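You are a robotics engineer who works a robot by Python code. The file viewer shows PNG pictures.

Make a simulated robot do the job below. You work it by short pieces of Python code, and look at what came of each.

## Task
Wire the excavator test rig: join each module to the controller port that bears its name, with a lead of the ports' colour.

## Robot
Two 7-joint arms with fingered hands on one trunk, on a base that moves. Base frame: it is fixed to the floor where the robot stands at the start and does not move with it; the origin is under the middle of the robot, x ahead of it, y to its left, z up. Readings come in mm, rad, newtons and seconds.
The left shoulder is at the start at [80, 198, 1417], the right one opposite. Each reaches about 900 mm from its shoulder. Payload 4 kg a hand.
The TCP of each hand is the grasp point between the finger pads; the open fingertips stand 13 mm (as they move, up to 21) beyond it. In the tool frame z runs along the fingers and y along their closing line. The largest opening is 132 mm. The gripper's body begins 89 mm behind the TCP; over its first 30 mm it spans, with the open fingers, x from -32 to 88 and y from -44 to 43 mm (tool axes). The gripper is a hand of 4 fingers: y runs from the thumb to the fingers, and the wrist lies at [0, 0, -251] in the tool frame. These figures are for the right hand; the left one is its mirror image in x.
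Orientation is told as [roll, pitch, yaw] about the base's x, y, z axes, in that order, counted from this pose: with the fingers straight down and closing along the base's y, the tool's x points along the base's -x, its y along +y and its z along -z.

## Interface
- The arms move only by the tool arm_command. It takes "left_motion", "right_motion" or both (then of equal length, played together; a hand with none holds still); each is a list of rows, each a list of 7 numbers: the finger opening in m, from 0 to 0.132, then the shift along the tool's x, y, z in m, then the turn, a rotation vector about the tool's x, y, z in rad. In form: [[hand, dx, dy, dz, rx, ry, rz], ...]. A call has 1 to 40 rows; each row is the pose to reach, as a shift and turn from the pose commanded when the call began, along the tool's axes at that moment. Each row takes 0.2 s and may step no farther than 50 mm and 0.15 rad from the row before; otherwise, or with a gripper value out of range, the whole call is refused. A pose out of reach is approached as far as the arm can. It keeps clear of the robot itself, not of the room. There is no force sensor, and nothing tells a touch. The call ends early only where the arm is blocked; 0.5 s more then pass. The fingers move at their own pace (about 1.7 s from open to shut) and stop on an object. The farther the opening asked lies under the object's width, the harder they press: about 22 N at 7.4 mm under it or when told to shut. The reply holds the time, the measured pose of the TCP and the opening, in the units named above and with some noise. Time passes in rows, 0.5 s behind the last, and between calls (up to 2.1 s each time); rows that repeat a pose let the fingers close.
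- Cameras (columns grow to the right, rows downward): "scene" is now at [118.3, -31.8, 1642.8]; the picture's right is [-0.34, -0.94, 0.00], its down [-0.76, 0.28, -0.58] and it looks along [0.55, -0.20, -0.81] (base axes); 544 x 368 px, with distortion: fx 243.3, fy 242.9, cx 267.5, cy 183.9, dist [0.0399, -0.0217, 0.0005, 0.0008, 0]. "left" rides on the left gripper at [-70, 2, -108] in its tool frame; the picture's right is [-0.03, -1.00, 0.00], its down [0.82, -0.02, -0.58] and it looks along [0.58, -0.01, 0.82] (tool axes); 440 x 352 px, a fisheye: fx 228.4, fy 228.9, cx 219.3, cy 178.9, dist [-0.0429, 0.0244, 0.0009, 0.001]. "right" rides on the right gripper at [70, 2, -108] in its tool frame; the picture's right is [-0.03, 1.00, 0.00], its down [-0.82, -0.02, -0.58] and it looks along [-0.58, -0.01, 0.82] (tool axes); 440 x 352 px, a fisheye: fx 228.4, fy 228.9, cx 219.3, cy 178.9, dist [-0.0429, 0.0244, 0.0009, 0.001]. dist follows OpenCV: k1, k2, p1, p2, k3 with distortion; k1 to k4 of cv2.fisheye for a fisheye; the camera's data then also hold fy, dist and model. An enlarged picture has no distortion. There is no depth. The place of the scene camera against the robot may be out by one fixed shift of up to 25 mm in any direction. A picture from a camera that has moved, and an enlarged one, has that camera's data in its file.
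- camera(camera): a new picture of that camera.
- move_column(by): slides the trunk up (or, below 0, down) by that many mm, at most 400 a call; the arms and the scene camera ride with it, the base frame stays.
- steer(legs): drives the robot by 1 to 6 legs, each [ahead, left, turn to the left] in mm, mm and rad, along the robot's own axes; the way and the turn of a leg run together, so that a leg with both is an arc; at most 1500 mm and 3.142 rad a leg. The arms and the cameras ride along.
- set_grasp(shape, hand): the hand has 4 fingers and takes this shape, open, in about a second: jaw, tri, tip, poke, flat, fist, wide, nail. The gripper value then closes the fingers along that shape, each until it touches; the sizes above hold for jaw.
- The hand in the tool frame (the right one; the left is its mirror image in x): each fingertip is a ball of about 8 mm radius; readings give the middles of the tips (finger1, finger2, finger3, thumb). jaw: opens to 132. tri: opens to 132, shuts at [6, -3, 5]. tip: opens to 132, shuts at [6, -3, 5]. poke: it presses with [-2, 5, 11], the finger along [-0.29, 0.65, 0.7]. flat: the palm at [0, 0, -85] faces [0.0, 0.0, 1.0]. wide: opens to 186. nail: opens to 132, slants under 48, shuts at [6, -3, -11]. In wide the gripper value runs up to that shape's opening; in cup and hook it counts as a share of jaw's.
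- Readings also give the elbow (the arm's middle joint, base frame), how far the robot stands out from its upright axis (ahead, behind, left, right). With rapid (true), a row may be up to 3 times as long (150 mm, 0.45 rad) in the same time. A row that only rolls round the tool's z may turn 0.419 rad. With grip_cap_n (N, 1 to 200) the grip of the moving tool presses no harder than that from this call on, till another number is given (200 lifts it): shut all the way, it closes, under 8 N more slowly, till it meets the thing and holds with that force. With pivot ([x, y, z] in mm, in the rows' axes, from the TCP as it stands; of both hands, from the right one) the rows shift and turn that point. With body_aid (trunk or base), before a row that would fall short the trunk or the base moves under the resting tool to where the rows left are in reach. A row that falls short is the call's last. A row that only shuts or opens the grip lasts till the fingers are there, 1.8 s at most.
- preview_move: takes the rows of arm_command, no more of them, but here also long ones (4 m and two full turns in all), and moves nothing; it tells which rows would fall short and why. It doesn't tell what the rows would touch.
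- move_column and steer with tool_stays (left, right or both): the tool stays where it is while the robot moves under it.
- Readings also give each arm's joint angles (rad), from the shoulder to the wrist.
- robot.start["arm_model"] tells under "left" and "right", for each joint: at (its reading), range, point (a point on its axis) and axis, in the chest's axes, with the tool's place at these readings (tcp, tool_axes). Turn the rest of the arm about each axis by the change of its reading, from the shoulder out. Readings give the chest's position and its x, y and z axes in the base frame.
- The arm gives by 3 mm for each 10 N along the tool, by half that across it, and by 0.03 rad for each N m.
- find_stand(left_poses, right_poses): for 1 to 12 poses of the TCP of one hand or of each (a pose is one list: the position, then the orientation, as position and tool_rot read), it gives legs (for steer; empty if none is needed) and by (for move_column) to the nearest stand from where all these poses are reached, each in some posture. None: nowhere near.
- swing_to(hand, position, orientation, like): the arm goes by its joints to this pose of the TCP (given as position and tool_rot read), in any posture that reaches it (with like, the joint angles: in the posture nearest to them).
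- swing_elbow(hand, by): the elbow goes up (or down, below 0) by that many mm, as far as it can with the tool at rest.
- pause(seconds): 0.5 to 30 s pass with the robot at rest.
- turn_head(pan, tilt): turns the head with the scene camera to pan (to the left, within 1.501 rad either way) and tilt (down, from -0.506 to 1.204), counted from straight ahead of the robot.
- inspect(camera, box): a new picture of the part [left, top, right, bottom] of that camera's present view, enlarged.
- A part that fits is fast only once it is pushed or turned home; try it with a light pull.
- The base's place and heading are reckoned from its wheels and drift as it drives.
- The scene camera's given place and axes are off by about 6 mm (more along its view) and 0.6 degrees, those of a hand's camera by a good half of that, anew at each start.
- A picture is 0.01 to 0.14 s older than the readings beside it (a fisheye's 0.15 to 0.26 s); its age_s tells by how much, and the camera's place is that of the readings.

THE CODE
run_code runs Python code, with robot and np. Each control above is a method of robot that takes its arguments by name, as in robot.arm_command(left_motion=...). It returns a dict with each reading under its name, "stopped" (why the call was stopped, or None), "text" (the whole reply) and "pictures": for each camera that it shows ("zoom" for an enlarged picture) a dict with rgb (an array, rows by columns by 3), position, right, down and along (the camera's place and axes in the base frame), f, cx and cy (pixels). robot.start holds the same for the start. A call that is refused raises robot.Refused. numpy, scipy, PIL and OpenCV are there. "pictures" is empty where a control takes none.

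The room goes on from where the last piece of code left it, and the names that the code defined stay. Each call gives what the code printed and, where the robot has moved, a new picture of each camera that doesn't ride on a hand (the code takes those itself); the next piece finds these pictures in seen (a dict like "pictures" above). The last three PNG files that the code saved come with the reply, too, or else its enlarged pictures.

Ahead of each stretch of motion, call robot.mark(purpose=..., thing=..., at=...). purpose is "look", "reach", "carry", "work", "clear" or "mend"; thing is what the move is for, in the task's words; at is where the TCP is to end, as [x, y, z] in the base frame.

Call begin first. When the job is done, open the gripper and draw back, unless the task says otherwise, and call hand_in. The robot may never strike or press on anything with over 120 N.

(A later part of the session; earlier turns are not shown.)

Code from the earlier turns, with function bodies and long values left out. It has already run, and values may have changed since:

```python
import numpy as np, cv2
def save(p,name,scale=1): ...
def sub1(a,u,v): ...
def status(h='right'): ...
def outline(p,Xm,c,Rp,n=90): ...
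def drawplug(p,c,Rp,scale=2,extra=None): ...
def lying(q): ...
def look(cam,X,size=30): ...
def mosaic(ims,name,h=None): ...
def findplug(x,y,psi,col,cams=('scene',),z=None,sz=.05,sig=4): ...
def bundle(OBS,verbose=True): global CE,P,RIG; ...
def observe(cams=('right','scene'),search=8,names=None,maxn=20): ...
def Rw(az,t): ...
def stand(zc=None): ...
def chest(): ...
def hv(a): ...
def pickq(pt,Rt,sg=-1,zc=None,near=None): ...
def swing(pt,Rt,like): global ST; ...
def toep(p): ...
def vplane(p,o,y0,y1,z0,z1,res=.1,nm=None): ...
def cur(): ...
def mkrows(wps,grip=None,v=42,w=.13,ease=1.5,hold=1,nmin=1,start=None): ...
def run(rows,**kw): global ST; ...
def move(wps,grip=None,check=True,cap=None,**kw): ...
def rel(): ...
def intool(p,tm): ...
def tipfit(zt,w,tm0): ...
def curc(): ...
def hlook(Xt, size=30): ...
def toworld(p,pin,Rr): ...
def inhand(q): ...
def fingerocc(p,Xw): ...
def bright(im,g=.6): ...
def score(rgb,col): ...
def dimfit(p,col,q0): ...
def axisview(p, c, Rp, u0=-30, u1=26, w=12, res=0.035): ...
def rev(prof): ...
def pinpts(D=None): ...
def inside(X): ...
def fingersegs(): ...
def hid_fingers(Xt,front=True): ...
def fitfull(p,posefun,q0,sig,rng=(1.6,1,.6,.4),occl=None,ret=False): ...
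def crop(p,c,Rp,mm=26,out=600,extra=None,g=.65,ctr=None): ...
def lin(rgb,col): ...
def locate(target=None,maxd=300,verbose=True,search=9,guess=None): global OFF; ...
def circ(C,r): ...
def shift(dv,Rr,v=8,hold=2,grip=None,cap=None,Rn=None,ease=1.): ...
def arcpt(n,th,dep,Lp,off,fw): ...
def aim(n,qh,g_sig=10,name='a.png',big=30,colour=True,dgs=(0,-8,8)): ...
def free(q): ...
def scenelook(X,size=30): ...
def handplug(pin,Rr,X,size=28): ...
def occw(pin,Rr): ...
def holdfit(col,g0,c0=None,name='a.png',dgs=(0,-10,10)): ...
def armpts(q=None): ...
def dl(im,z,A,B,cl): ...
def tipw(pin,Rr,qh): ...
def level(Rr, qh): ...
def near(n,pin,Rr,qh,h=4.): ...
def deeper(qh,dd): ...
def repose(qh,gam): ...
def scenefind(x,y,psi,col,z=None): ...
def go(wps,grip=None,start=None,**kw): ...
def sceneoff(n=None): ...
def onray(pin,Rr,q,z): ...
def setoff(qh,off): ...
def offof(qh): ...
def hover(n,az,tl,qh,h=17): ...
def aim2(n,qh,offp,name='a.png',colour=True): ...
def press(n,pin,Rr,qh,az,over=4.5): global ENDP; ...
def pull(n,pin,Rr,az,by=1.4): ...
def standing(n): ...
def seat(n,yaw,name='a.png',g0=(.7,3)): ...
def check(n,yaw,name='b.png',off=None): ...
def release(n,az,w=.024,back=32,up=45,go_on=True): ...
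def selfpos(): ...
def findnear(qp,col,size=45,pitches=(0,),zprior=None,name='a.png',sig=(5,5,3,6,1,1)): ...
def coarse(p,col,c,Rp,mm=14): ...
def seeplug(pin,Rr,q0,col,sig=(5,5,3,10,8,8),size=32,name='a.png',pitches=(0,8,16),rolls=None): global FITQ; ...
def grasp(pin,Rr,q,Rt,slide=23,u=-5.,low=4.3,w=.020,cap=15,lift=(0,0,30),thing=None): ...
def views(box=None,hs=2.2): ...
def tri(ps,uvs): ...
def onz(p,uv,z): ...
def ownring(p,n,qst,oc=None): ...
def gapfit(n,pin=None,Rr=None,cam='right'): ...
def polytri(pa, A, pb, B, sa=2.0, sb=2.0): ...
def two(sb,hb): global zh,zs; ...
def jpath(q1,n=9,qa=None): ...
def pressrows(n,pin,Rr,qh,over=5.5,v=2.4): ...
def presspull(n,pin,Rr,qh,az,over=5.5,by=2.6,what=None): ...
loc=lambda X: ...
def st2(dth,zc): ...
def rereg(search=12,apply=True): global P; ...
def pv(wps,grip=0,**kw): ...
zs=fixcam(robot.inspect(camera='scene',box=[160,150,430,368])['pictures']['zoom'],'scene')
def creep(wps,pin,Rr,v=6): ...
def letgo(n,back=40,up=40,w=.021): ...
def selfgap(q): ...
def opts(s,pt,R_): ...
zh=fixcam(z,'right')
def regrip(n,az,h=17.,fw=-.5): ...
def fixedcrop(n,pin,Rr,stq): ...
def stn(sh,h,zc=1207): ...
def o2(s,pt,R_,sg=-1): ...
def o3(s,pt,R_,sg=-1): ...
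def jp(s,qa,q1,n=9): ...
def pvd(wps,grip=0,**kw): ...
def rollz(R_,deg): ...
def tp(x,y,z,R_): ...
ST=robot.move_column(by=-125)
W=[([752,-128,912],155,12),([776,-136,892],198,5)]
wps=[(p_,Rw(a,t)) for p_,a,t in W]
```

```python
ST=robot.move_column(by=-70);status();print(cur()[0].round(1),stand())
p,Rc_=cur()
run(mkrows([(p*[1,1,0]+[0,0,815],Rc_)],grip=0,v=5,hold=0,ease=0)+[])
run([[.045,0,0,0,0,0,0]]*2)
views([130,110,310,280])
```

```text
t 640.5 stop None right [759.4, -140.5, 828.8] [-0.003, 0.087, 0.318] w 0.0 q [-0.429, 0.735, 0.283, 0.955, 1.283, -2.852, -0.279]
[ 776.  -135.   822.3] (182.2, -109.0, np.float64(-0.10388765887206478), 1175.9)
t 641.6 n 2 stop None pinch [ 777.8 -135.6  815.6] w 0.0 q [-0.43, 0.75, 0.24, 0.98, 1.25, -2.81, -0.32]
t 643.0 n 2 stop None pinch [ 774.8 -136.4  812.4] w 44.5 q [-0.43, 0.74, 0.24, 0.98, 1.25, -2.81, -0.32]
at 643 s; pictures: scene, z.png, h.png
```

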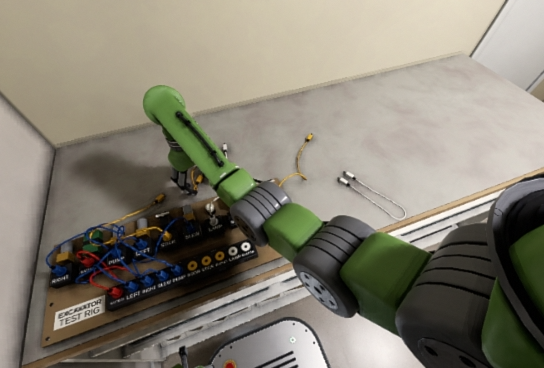

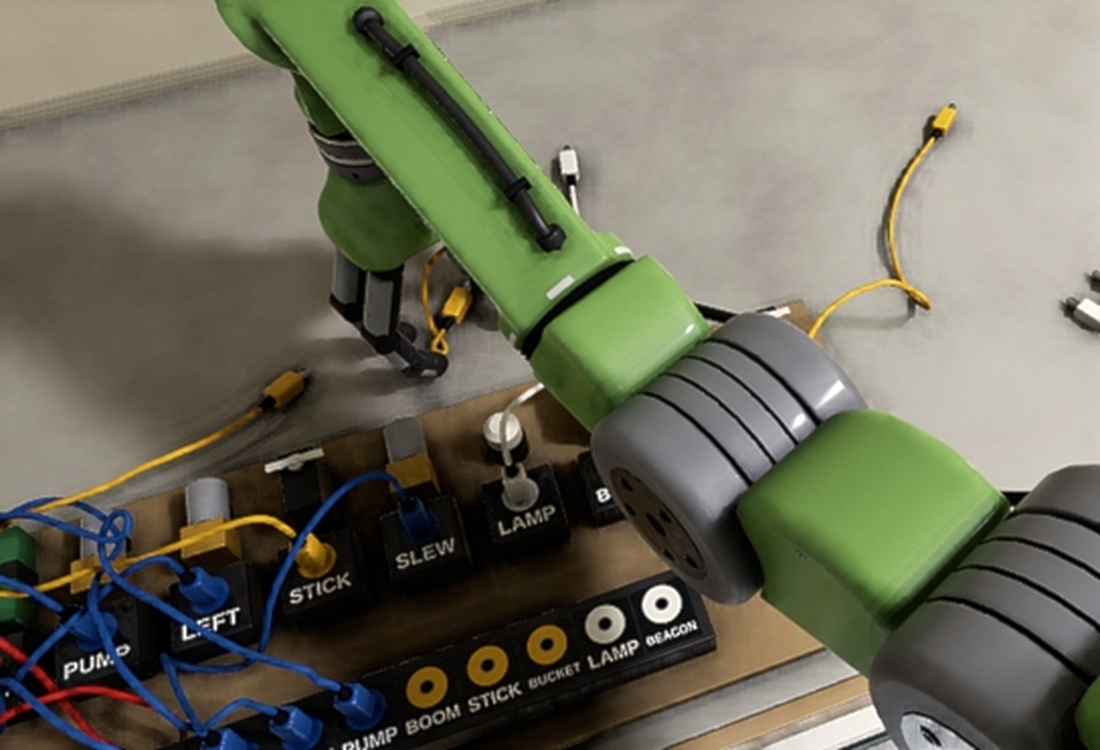

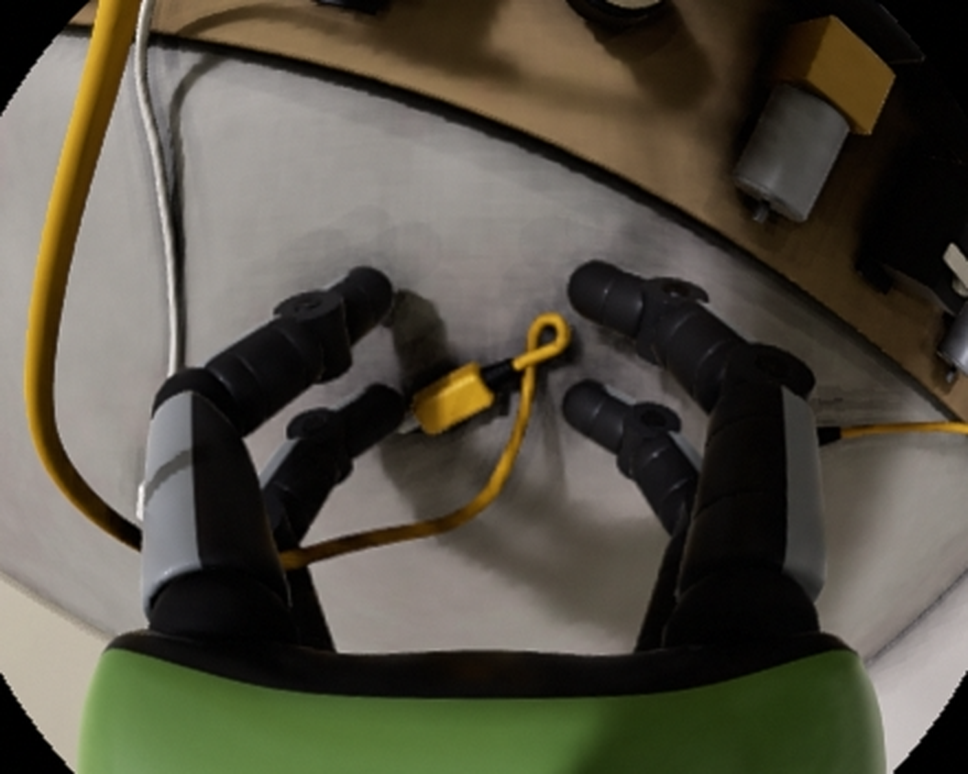

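```python
ST=robot.move_column(by=65);status();print(cur()[0].round(1),stand())
views([130,110,310,280])
```

```text
t 644.4 stop None right [760.0, -141.8, 886.2] [-0.005, 0.088, 0.319] w 44.5 q [-0.428, 0.717, 0.311, 0.927, 1.218, -2.78, -0.346]
[ 776.6 -136.3  879.6] (182.1, -110.2, np.float64(-0.10398711954608018), 1238.7)
at 644 s; pictures: scene, z.png, h.png
```

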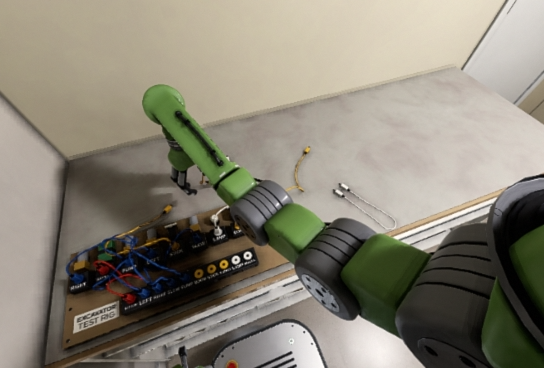

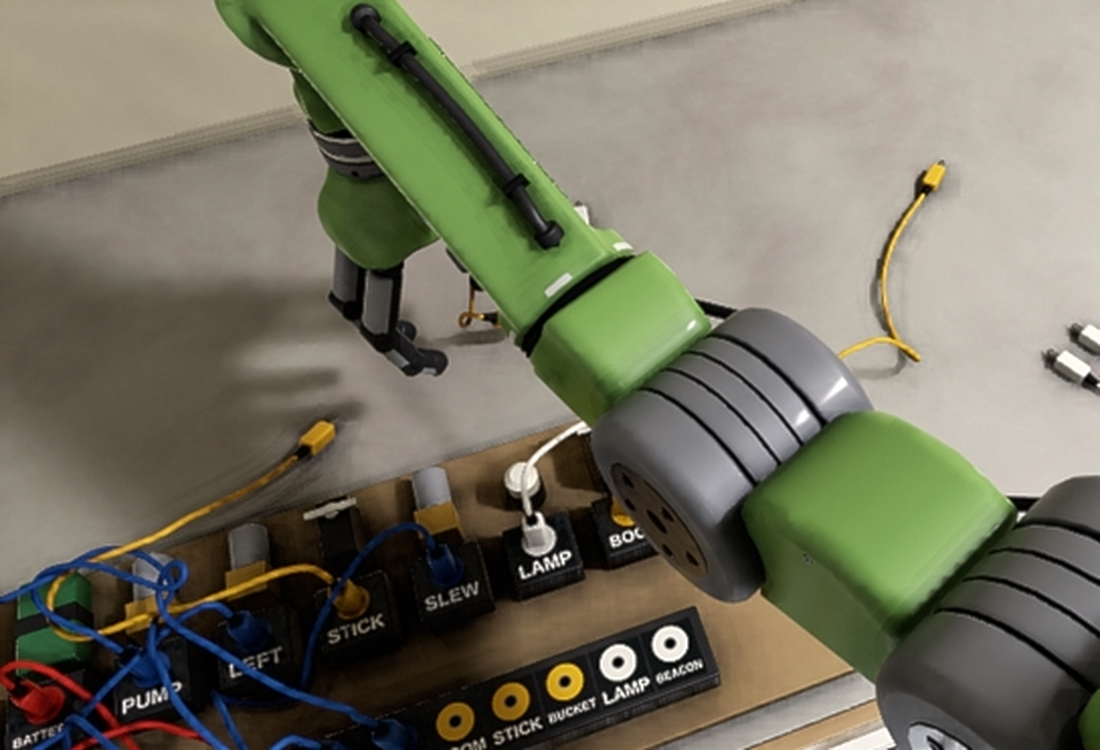

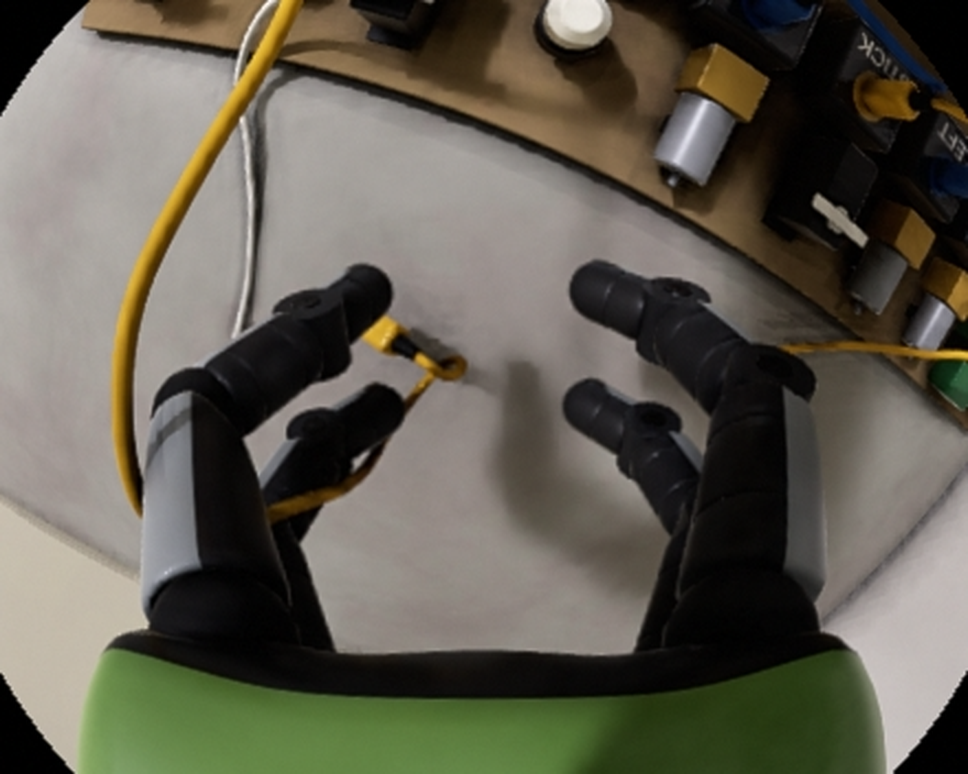

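```python
run([[.115,0,0,0,0,0,0]]*2)
ST=robot.move_column(by=55);status();print(cur()[0].round(1),stand())
views([130,110,310,280])
```

```text
t 646.1 n 2 stop None pinch [ 776.5 -136.3  879.9] w 111.2 q [-0.43, 0.72, 0.31, 0.92, 1.22, -2.78, -0.34]
t 647.6 stop None right [760.1, -140.9, 938.9] [-0.001, 0.084, 0.312] w 77.7 q [-0.428, 0.71, 0.316, 0.93, 1.215, -2.775, -0.347]
[ 776.8 -135.5  932.4] (181.6, -109.5, np.float64(-0.10398711954608018), 1293.8)
at 648 s; pictures: scene, z.png, h.png
```

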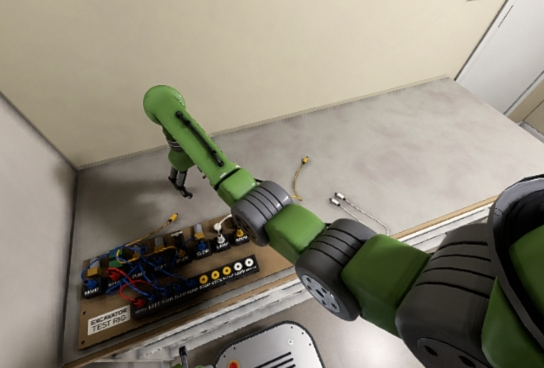

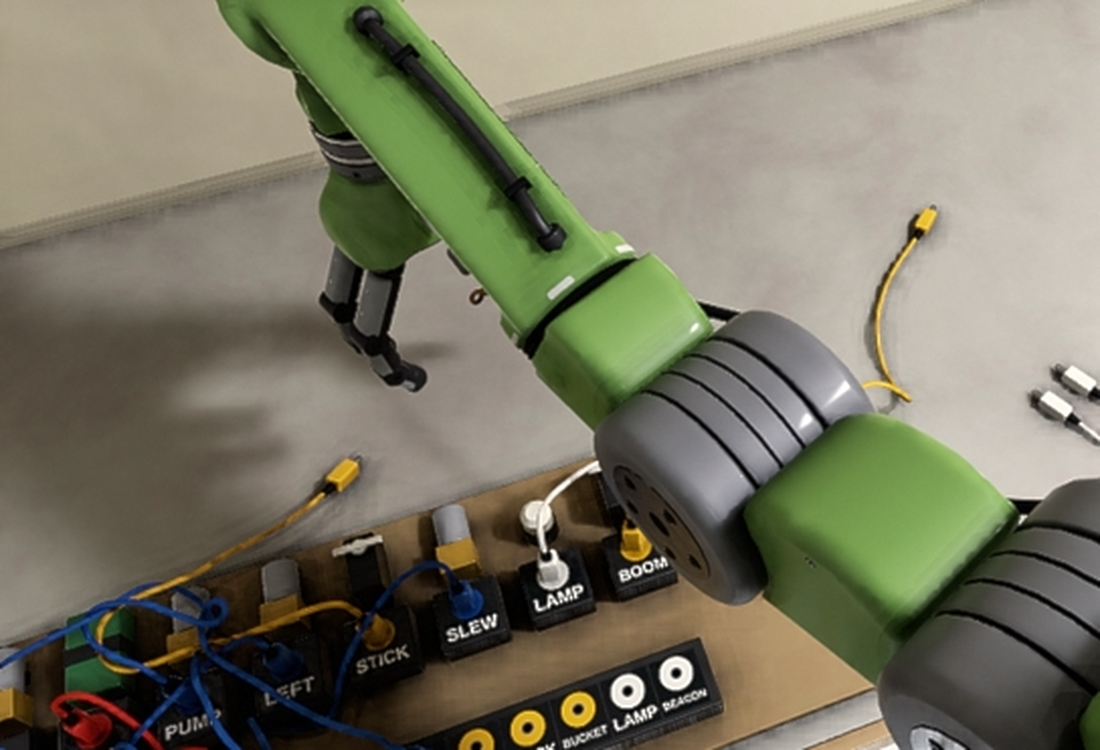

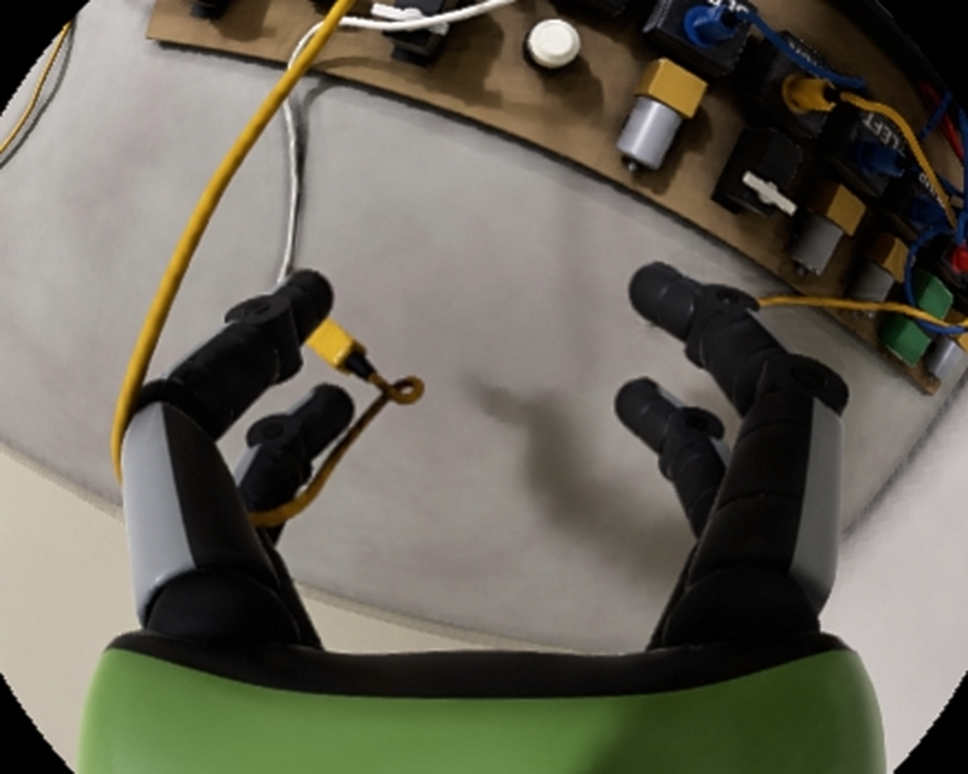

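```python
print(ST['right_fingertips'],ST['right_gripper_width'],ST['right_shape'])
z=robot.inspect(camera='right',box=[30,120,210,300])['pictures']['zoom']
z2=robot.inspect(camera='right',box=[140,135,210,205])['pictures']['zoom']
save(np.hstack([bright(cv2.resize(np.asarray(z['rgb']),(880,880),interpolation=cv2.INTER_CUBIC),.55),bright(cv2.resize(np.asarray(z2['rgb']),(880,880),interpolation=cv2.INTER_CUBIC),.7)]),'a.png')
```

```text
[[17.6, 45.8, 4.6], [-17.8, 47.2, 4.6], [-18.0, -46.0, 5.0], [18.4, -47.3, 4.4]] 77.7 tip
at 648 s; pictures: a.png
```

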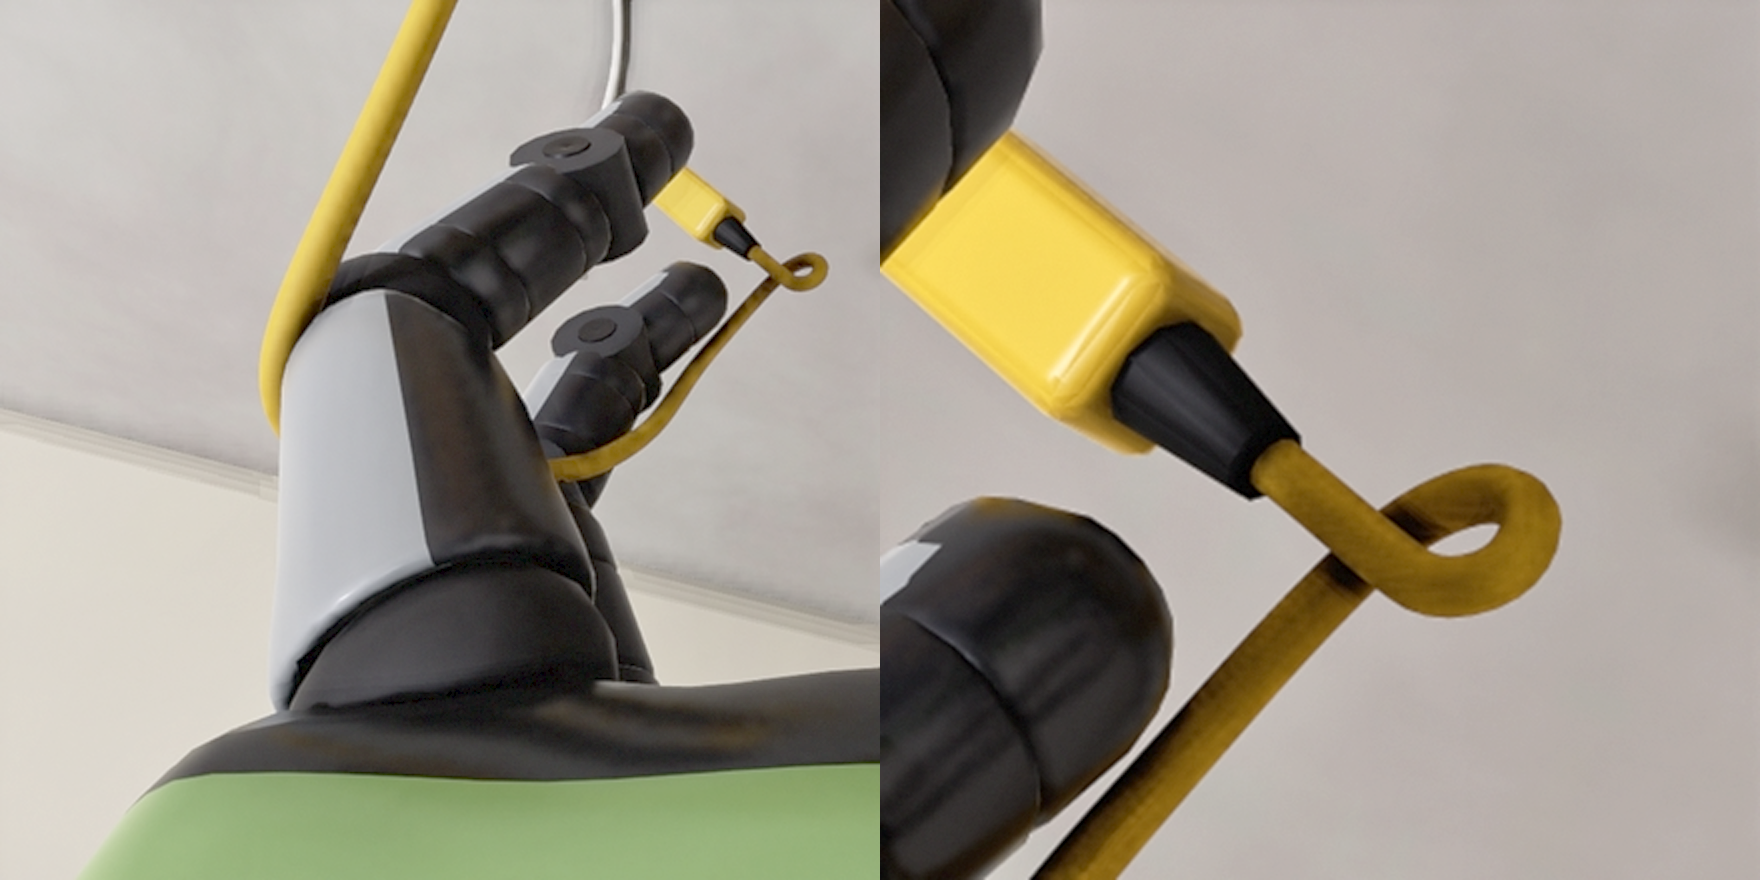

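```python
wps=[([778,-132,915],Rw(150,8)),([772,-130,915],Rw(108,14))]
if pvd(wps,.1,v=18,w=.11):
    go(wps,.1,v=18,w=.11,hold=2)
    views([130,110,310,280])
```

```text
17 ok
t 651.4 n 18 stop None pinch [ 771.2 -131.1  916.7] w 101.1 q [-0.36, 0.56, 0.63, 0.63, 1.11, -2.32, 0.86]
at 651 s; pictures: scene, z.png, h.png
```

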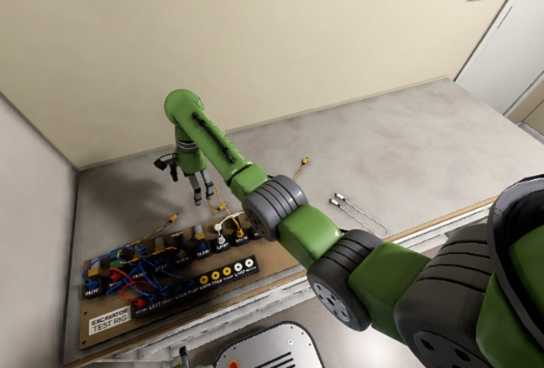

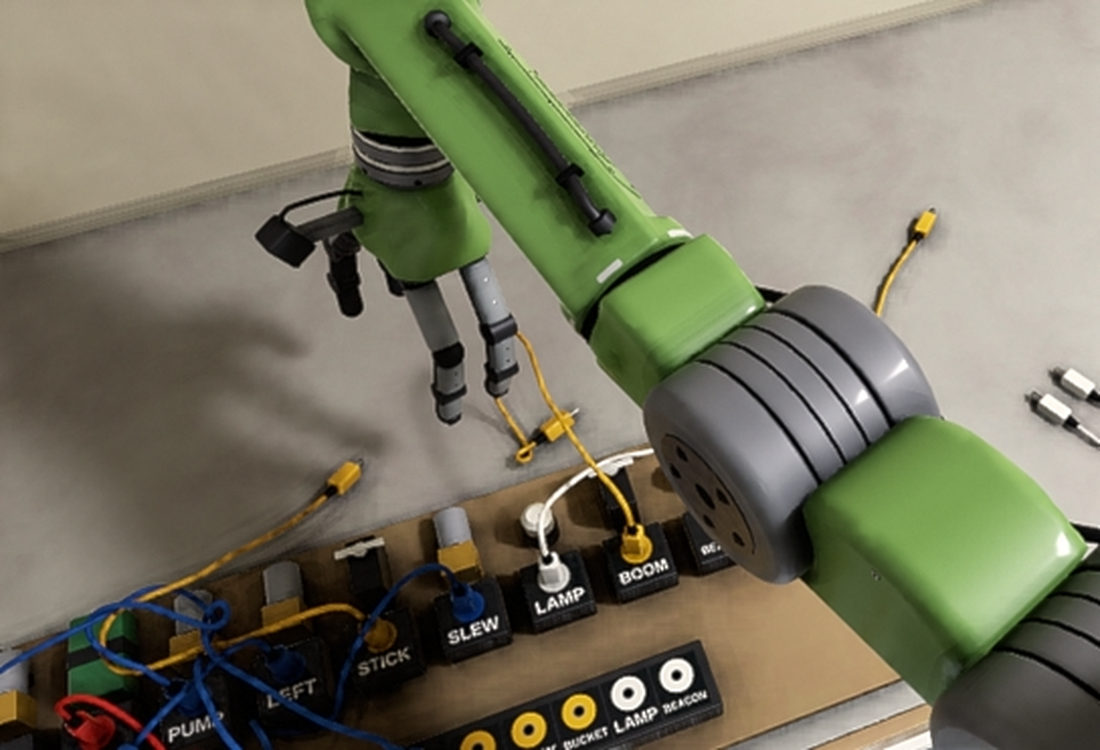

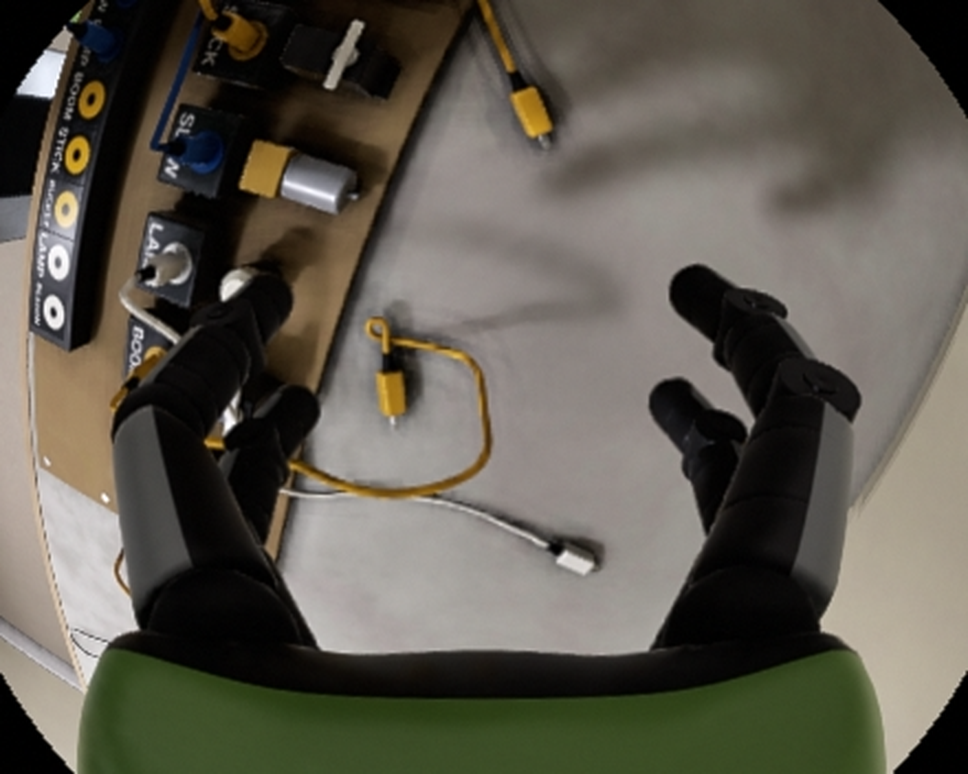

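```python
pin,Rr=curc()
two([195,185,255,226],[130,120,250,240])
```

```text
at 651 s; pictures: a.png
```

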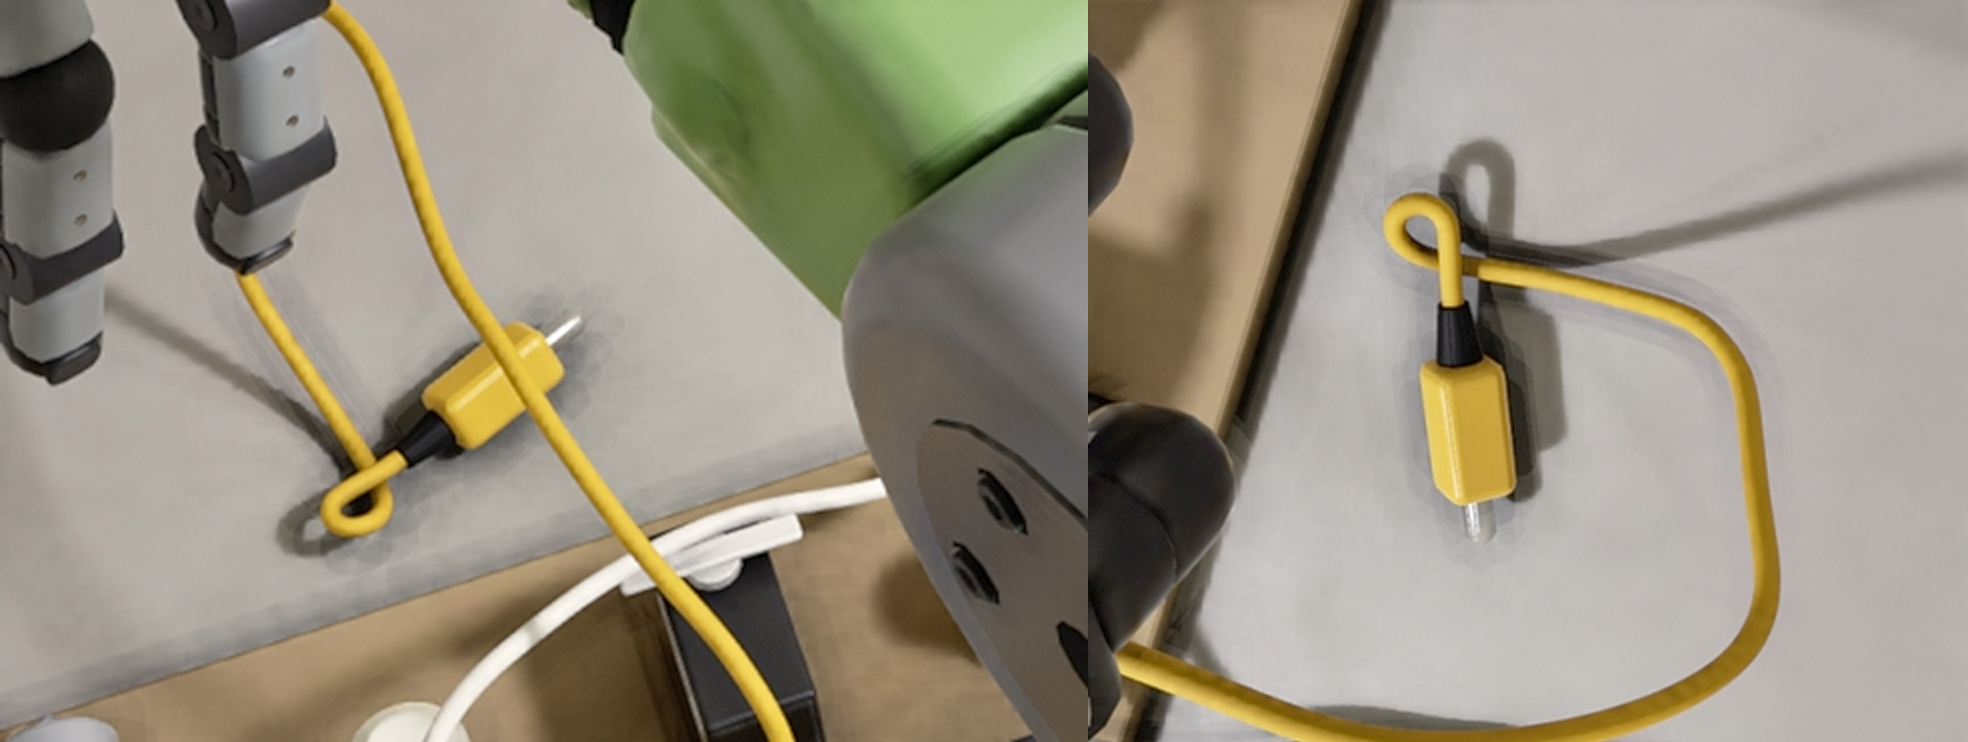

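```python
c0,r_=tri([zs,zh],[np.array([495,385])/2,np.array([1468-1088,432])/2]);print(c0.round(1),r_)
t0,r_=tri([zs,zh],[np.array([577,321])/2,np.array([1480-1088,535])/2]);b0,_=tri([zs,zh],[np.array([404,457])/2,np.array([1455-1088,308])/2]);print(t0.round(1),b0.round(1))
dd=t0-b0;psi=np.degrees(np.arctan2(dd[1],dd[0]));print('psi',psi,'pitch',np.degrees(np.arcsin(-dd[2]/np.linalg.norm(dd))))
q=seeplug(pin,Rr,[c0[0],c0[1],c0[2],psi,0,0],'y',sig=(4,4,3,6,6,10),pitches=(-5,3),rolls=[-40,-20,0,20,40],name='b.png')
X=polytri(zh,[(1420-1088,200),(1500-1088,272),(1600-1088,290),(1700-1088,320),(1750-1088,420),(1768-1088,580),(1700-1088,690),(1500-1088,738),(1300-1088,712),(1130-1088,660)],zs,[(335,510),(370,520),(380,490),(310,380),(245,275),(215,150),(250,30),(335,10),(385,90),(420,220),(480,320),(560,440),(660,565),(770,735)])
print('board edge',onz(zh,[[(1345-1088)/2,40/2],[(1230-1088)/2,390/2]],805).round())
```

```text
[ 735.6 -178.9  810.2] [array([-1.3,  1.8]), array([0.4, 2.4])]
[ 742.  -197.4  809.7] [ 728.6 -158.5  810.1]
psi -70.98432958381089 pitch 0.6115245942835221
plug [ 734.8 -178.3  807.6  -70.7    1.9  -28.8] (134, 160)
[ 720. -142.  815.] 3.8
[ 733. -153.  800.] 0.0
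[ 750. -150.  803.] 0.1
[ 767. -147.  814.] 0.1
[ 787. -187.  742.] 0.2
[ 782. -159.  874.] 0.2
[ 778. -177.  874.] 0.0
[ 755. -165.  914.] 0.1
[ 737. -156.  931.] 0.0
[ 714. -174.  905.] 0.0
board edge [[ 702. -122.  805.]
 [ 694. -185.  805.]]
at 651 s; pictures: b.png
```

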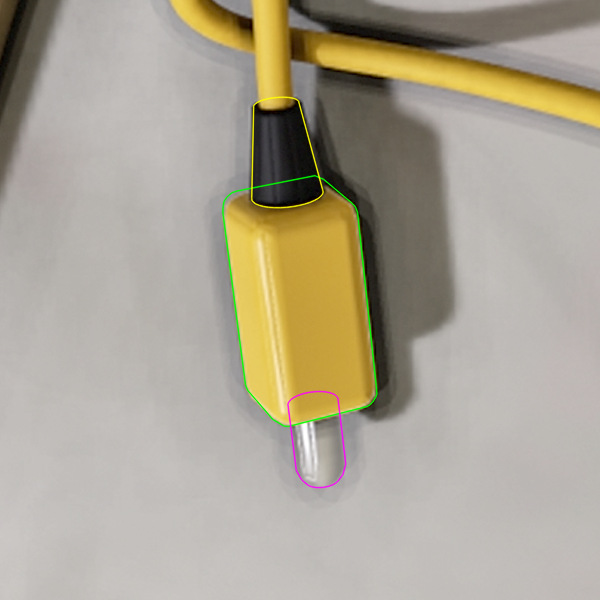

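```python
robot.mark(purpose='mend',thing='arch of the BOOM cord standing over its plug',at=[765,-225,845])
R1=Rw(100,12)
wps=[([762,-132,902],R1),([762,-195,878],R1),([766,-242,836],R1)]
for w_ in wps:print(o3(stand(),*w_))
rows=[[.004,0,0,0,0,0,0]]*2+mkrows(wps,grip=.004,v=14,w=.06,hold=1)
t=robot.preview_move(right_motion=rows)['text'].split('\n')[0];print(t)
if 'every row' in t:
    run(rows)
    views([170,130,310,250])
```

```text
0.56 [-0.4,0.5,0.7,0.6,1.0,-2.2,0.9] [147,-170,-150] [305,-108,-176]          
0.60 [-0.3,0.4,0.7,0.7,1.0,-2.3,0.8] [141,-180,-154] [300,-138,-200]          
0.65 [-0.2,0.5,0.4,0.9,1.0,-2.2,0.7] [151,-184,-150] [302,-158,-227]          
every row is in reach
t 658.2 n 17 stop None pinch [ 766.4 -243.3  836.1] w 4.6 q [-0.17, 0.41, 0.57, 0.75, 0.98, -2.18, 0.7]
at 659 s; pictures: scene, z.png, h.png
```

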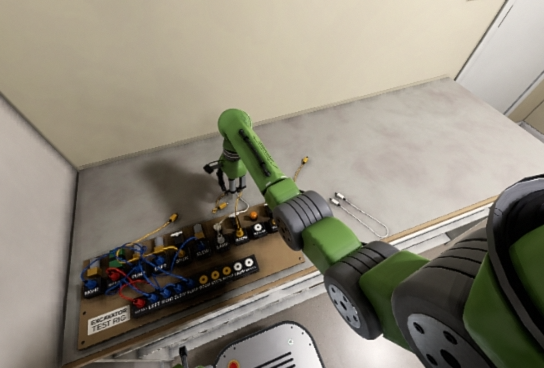

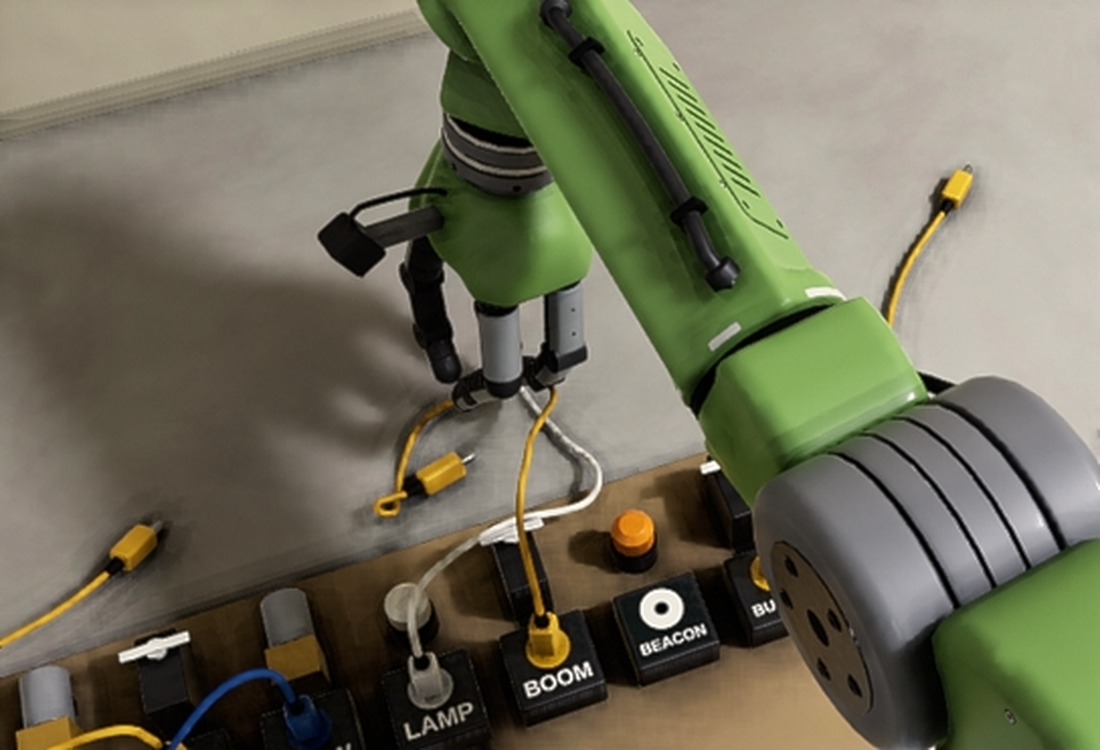

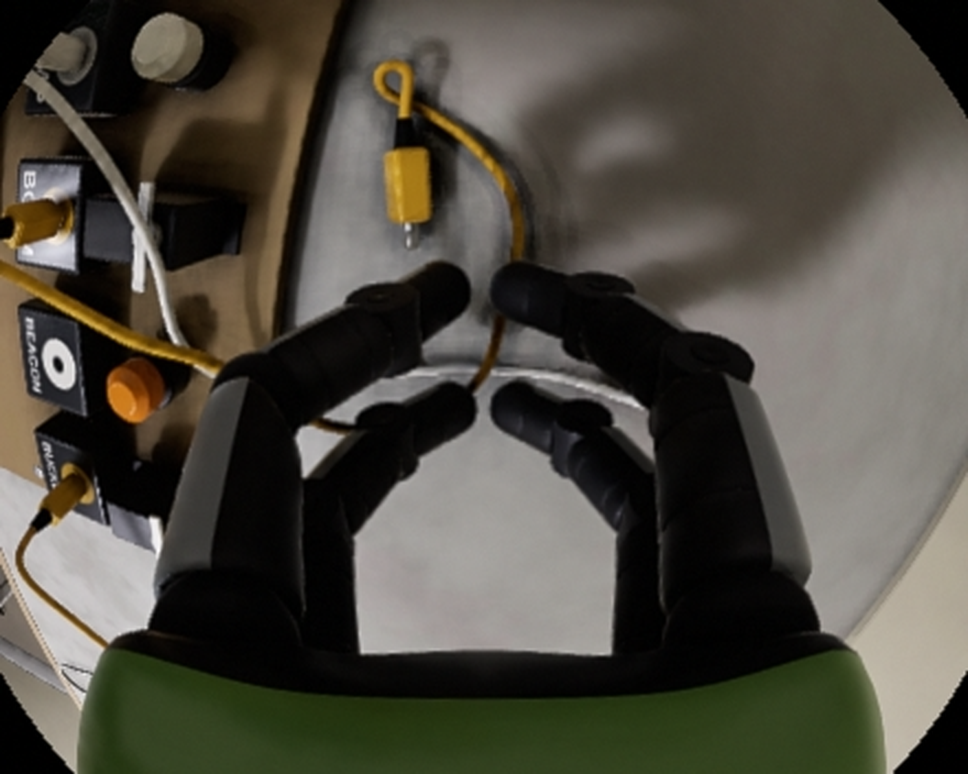

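```python
pin,Rr=curc()
q=seeplug(pin,Rr,[733,-182,805,-78,0,0],'y',sig=(5,5,3,8,6,10),pitches=(0,6),rolls=[-30,-15,0,15],name='b.png')
two([205,188,250,219],[150,15,260,125])
print(pin.round(1),cur()[0].round(1))
```

```text
plug [ 733.2 -181.6  808.5  -79.2    5.7  -27.2] (139, 169)
[ 766.1 -240.1  839.2] [ 766.4 -243.3  836.1]
at 659 s; pictures: b.png, a.png
```

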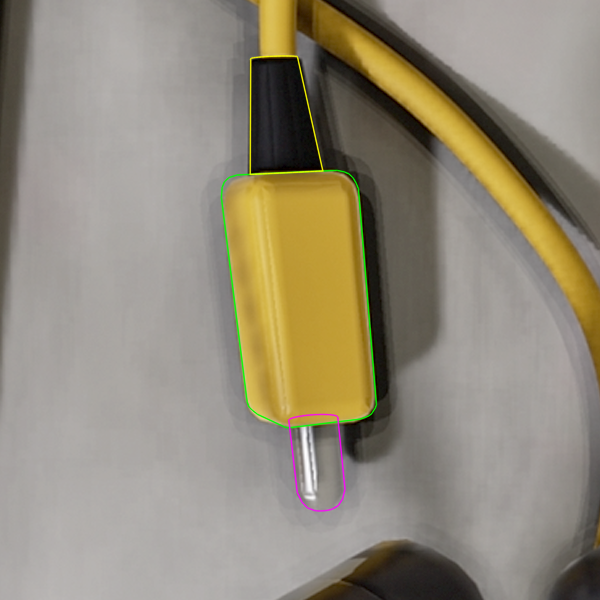

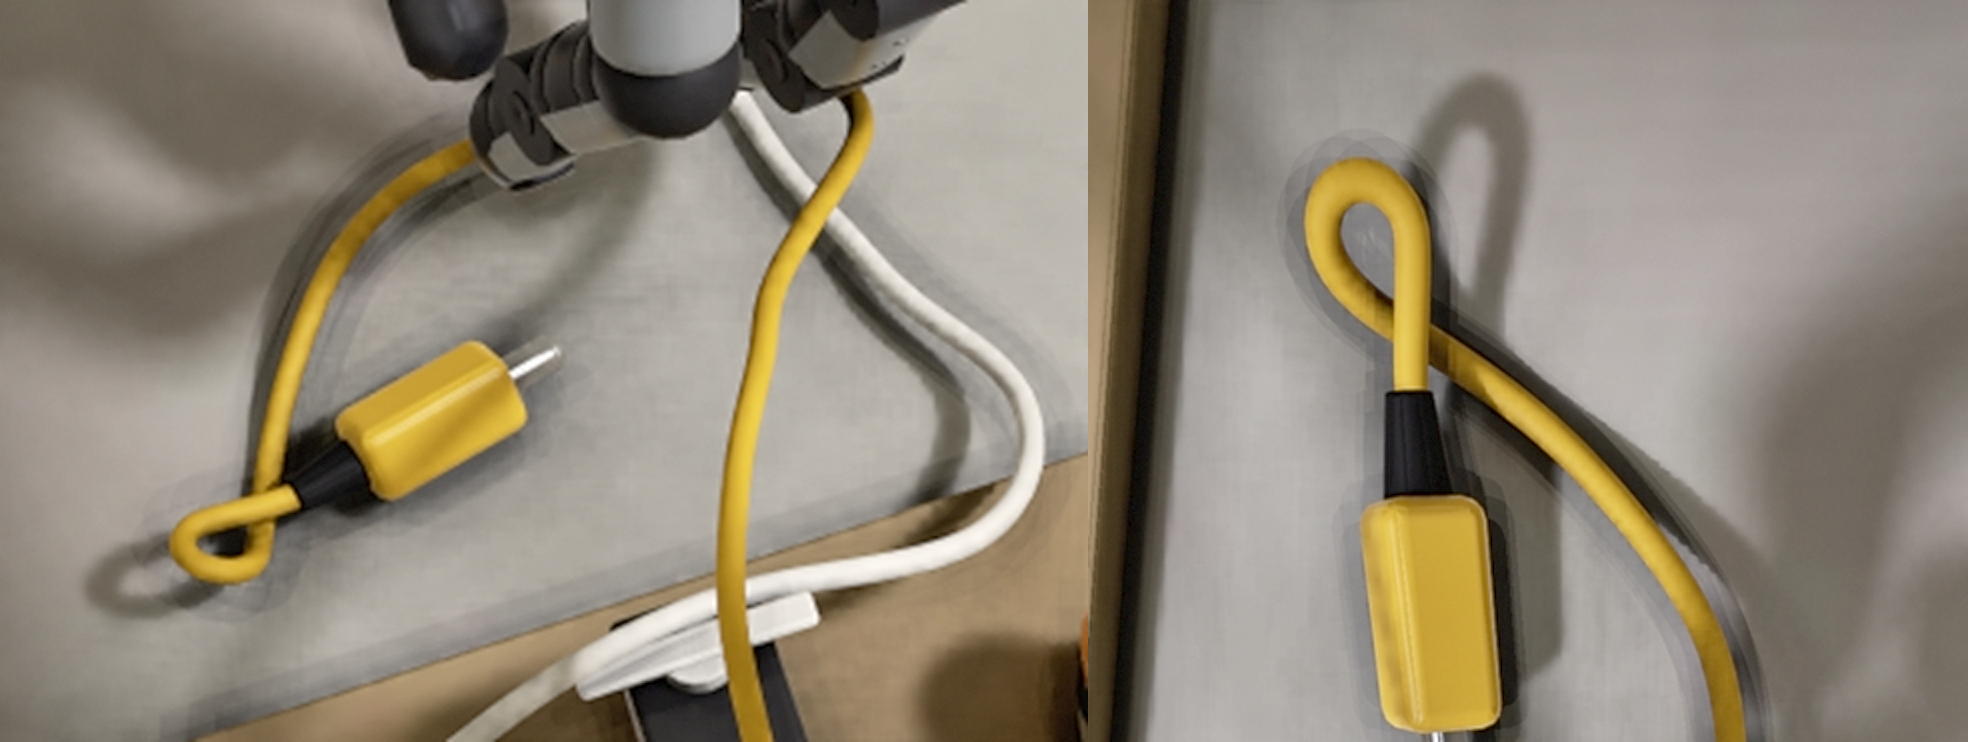

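```python
robot.mark(purpose='reach',thing='yellow BOOM lead, second plug',at=[730,-160,815])
c,Rp=free(q);d=hv(q[3]);Rg=Rw(q[3]+180,13)
wps=[(c*[1,1,0]+38*d+[0,0,835],Rg),(c*[1,1,0]+8*d+[0,0,829],Rg)]
run(mkrows(wps,grip=.022,v=10,w=.05,hold=2,start=(pin,Rr)))
pin,Rr=curc()
q=seeplug(pin,Rr,q,'y',sig=(5,5,3,8,6,10),pitches=(0,6),rolls=[-30,-15,0],name='b.png')
print(pin.round(1),cur()[0].round(1));views([170,130,310,250])
```

```text
t 661.2 n 11 stop None pinch [ 735.7 -190.5  825.4] w 22.4 q [-0.27, 0.29, 0.65, 0.8, 1.0, -2.18, 0.78]
plug [ 720.2 -174.9  804.8  -84.3    0.9  -26. ] (43, 134)
[ 735.2 -187.6  827.8] [ 735.7 -190.5  825.4]
at 661 s; pictures: scene, b.png, z.png, h.png
```

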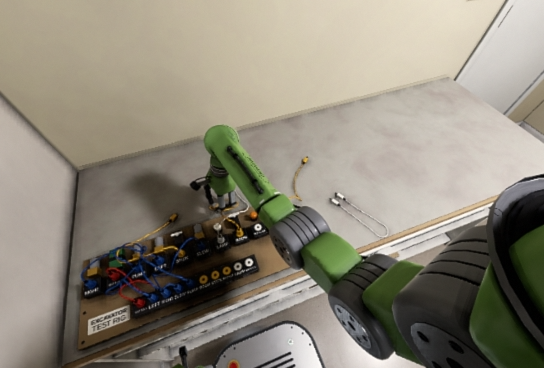

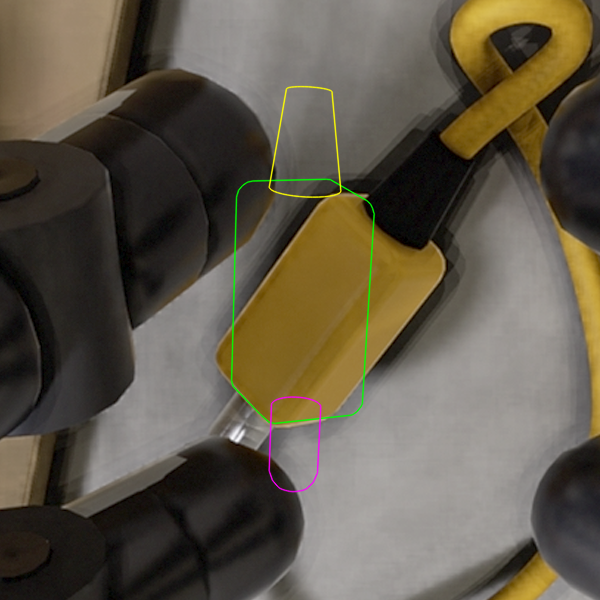

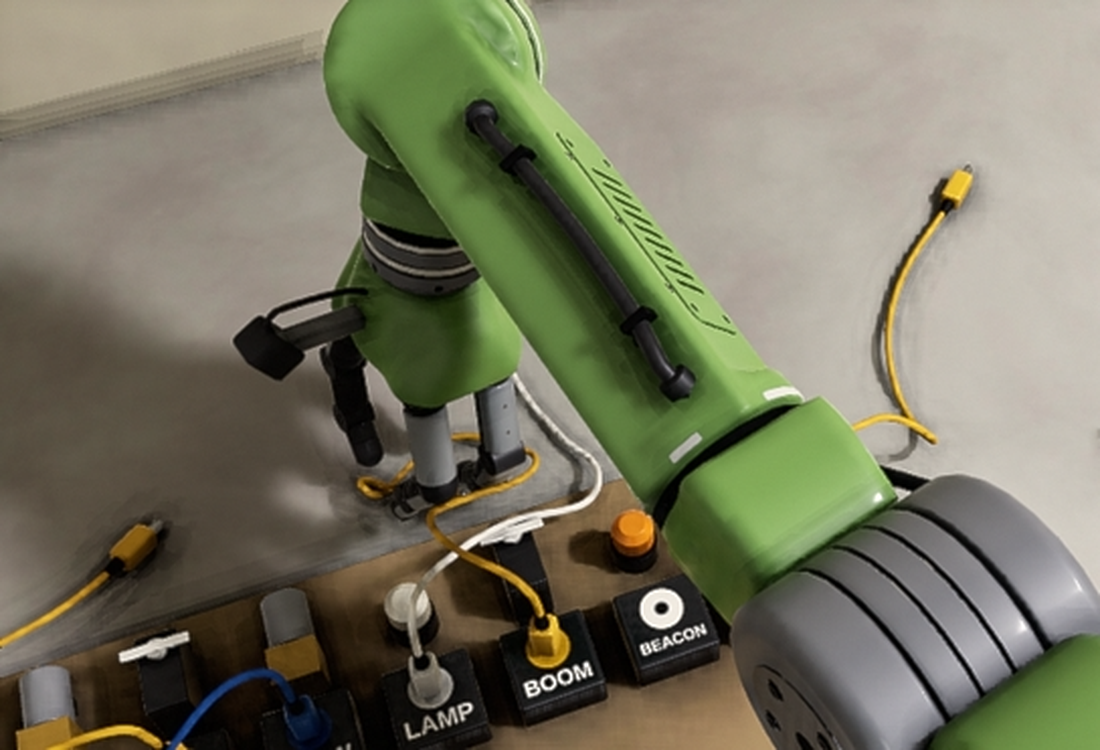

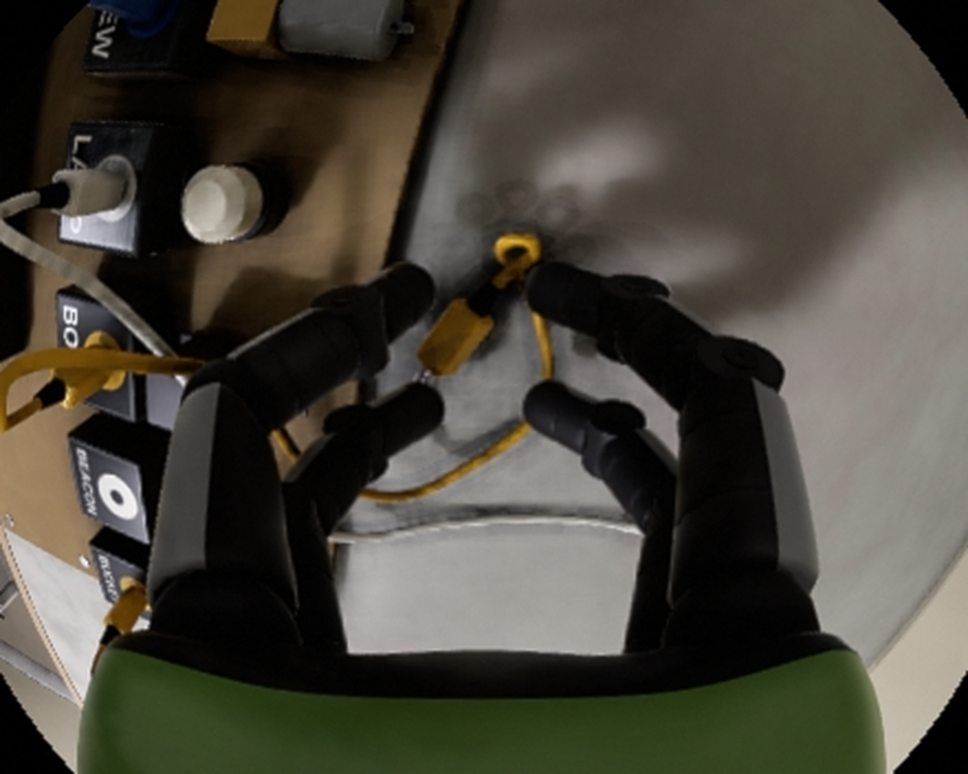

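```python
q=seeplug(pin,Rr,[722,-173,806,-115,0,0],'y',sig=(5,5,3,8,6,10),pitches=(0,8),rolls=[-30,-15,0,15,30],name='b.png')
two([205,188,250,219],[120,80,290,250])
print('board edge',onz(zh,[[300/2,20/2],[245/2,330/2]],805).round())
```

```text
plug [ 723.6 -174.3  808.8 -115.5   10.    30.7] (136, 144)
board edge [[ 694. -126.  805.]
 [ 689. -169.  805.]]
at 661 s; pictures: b.png, a.png
```

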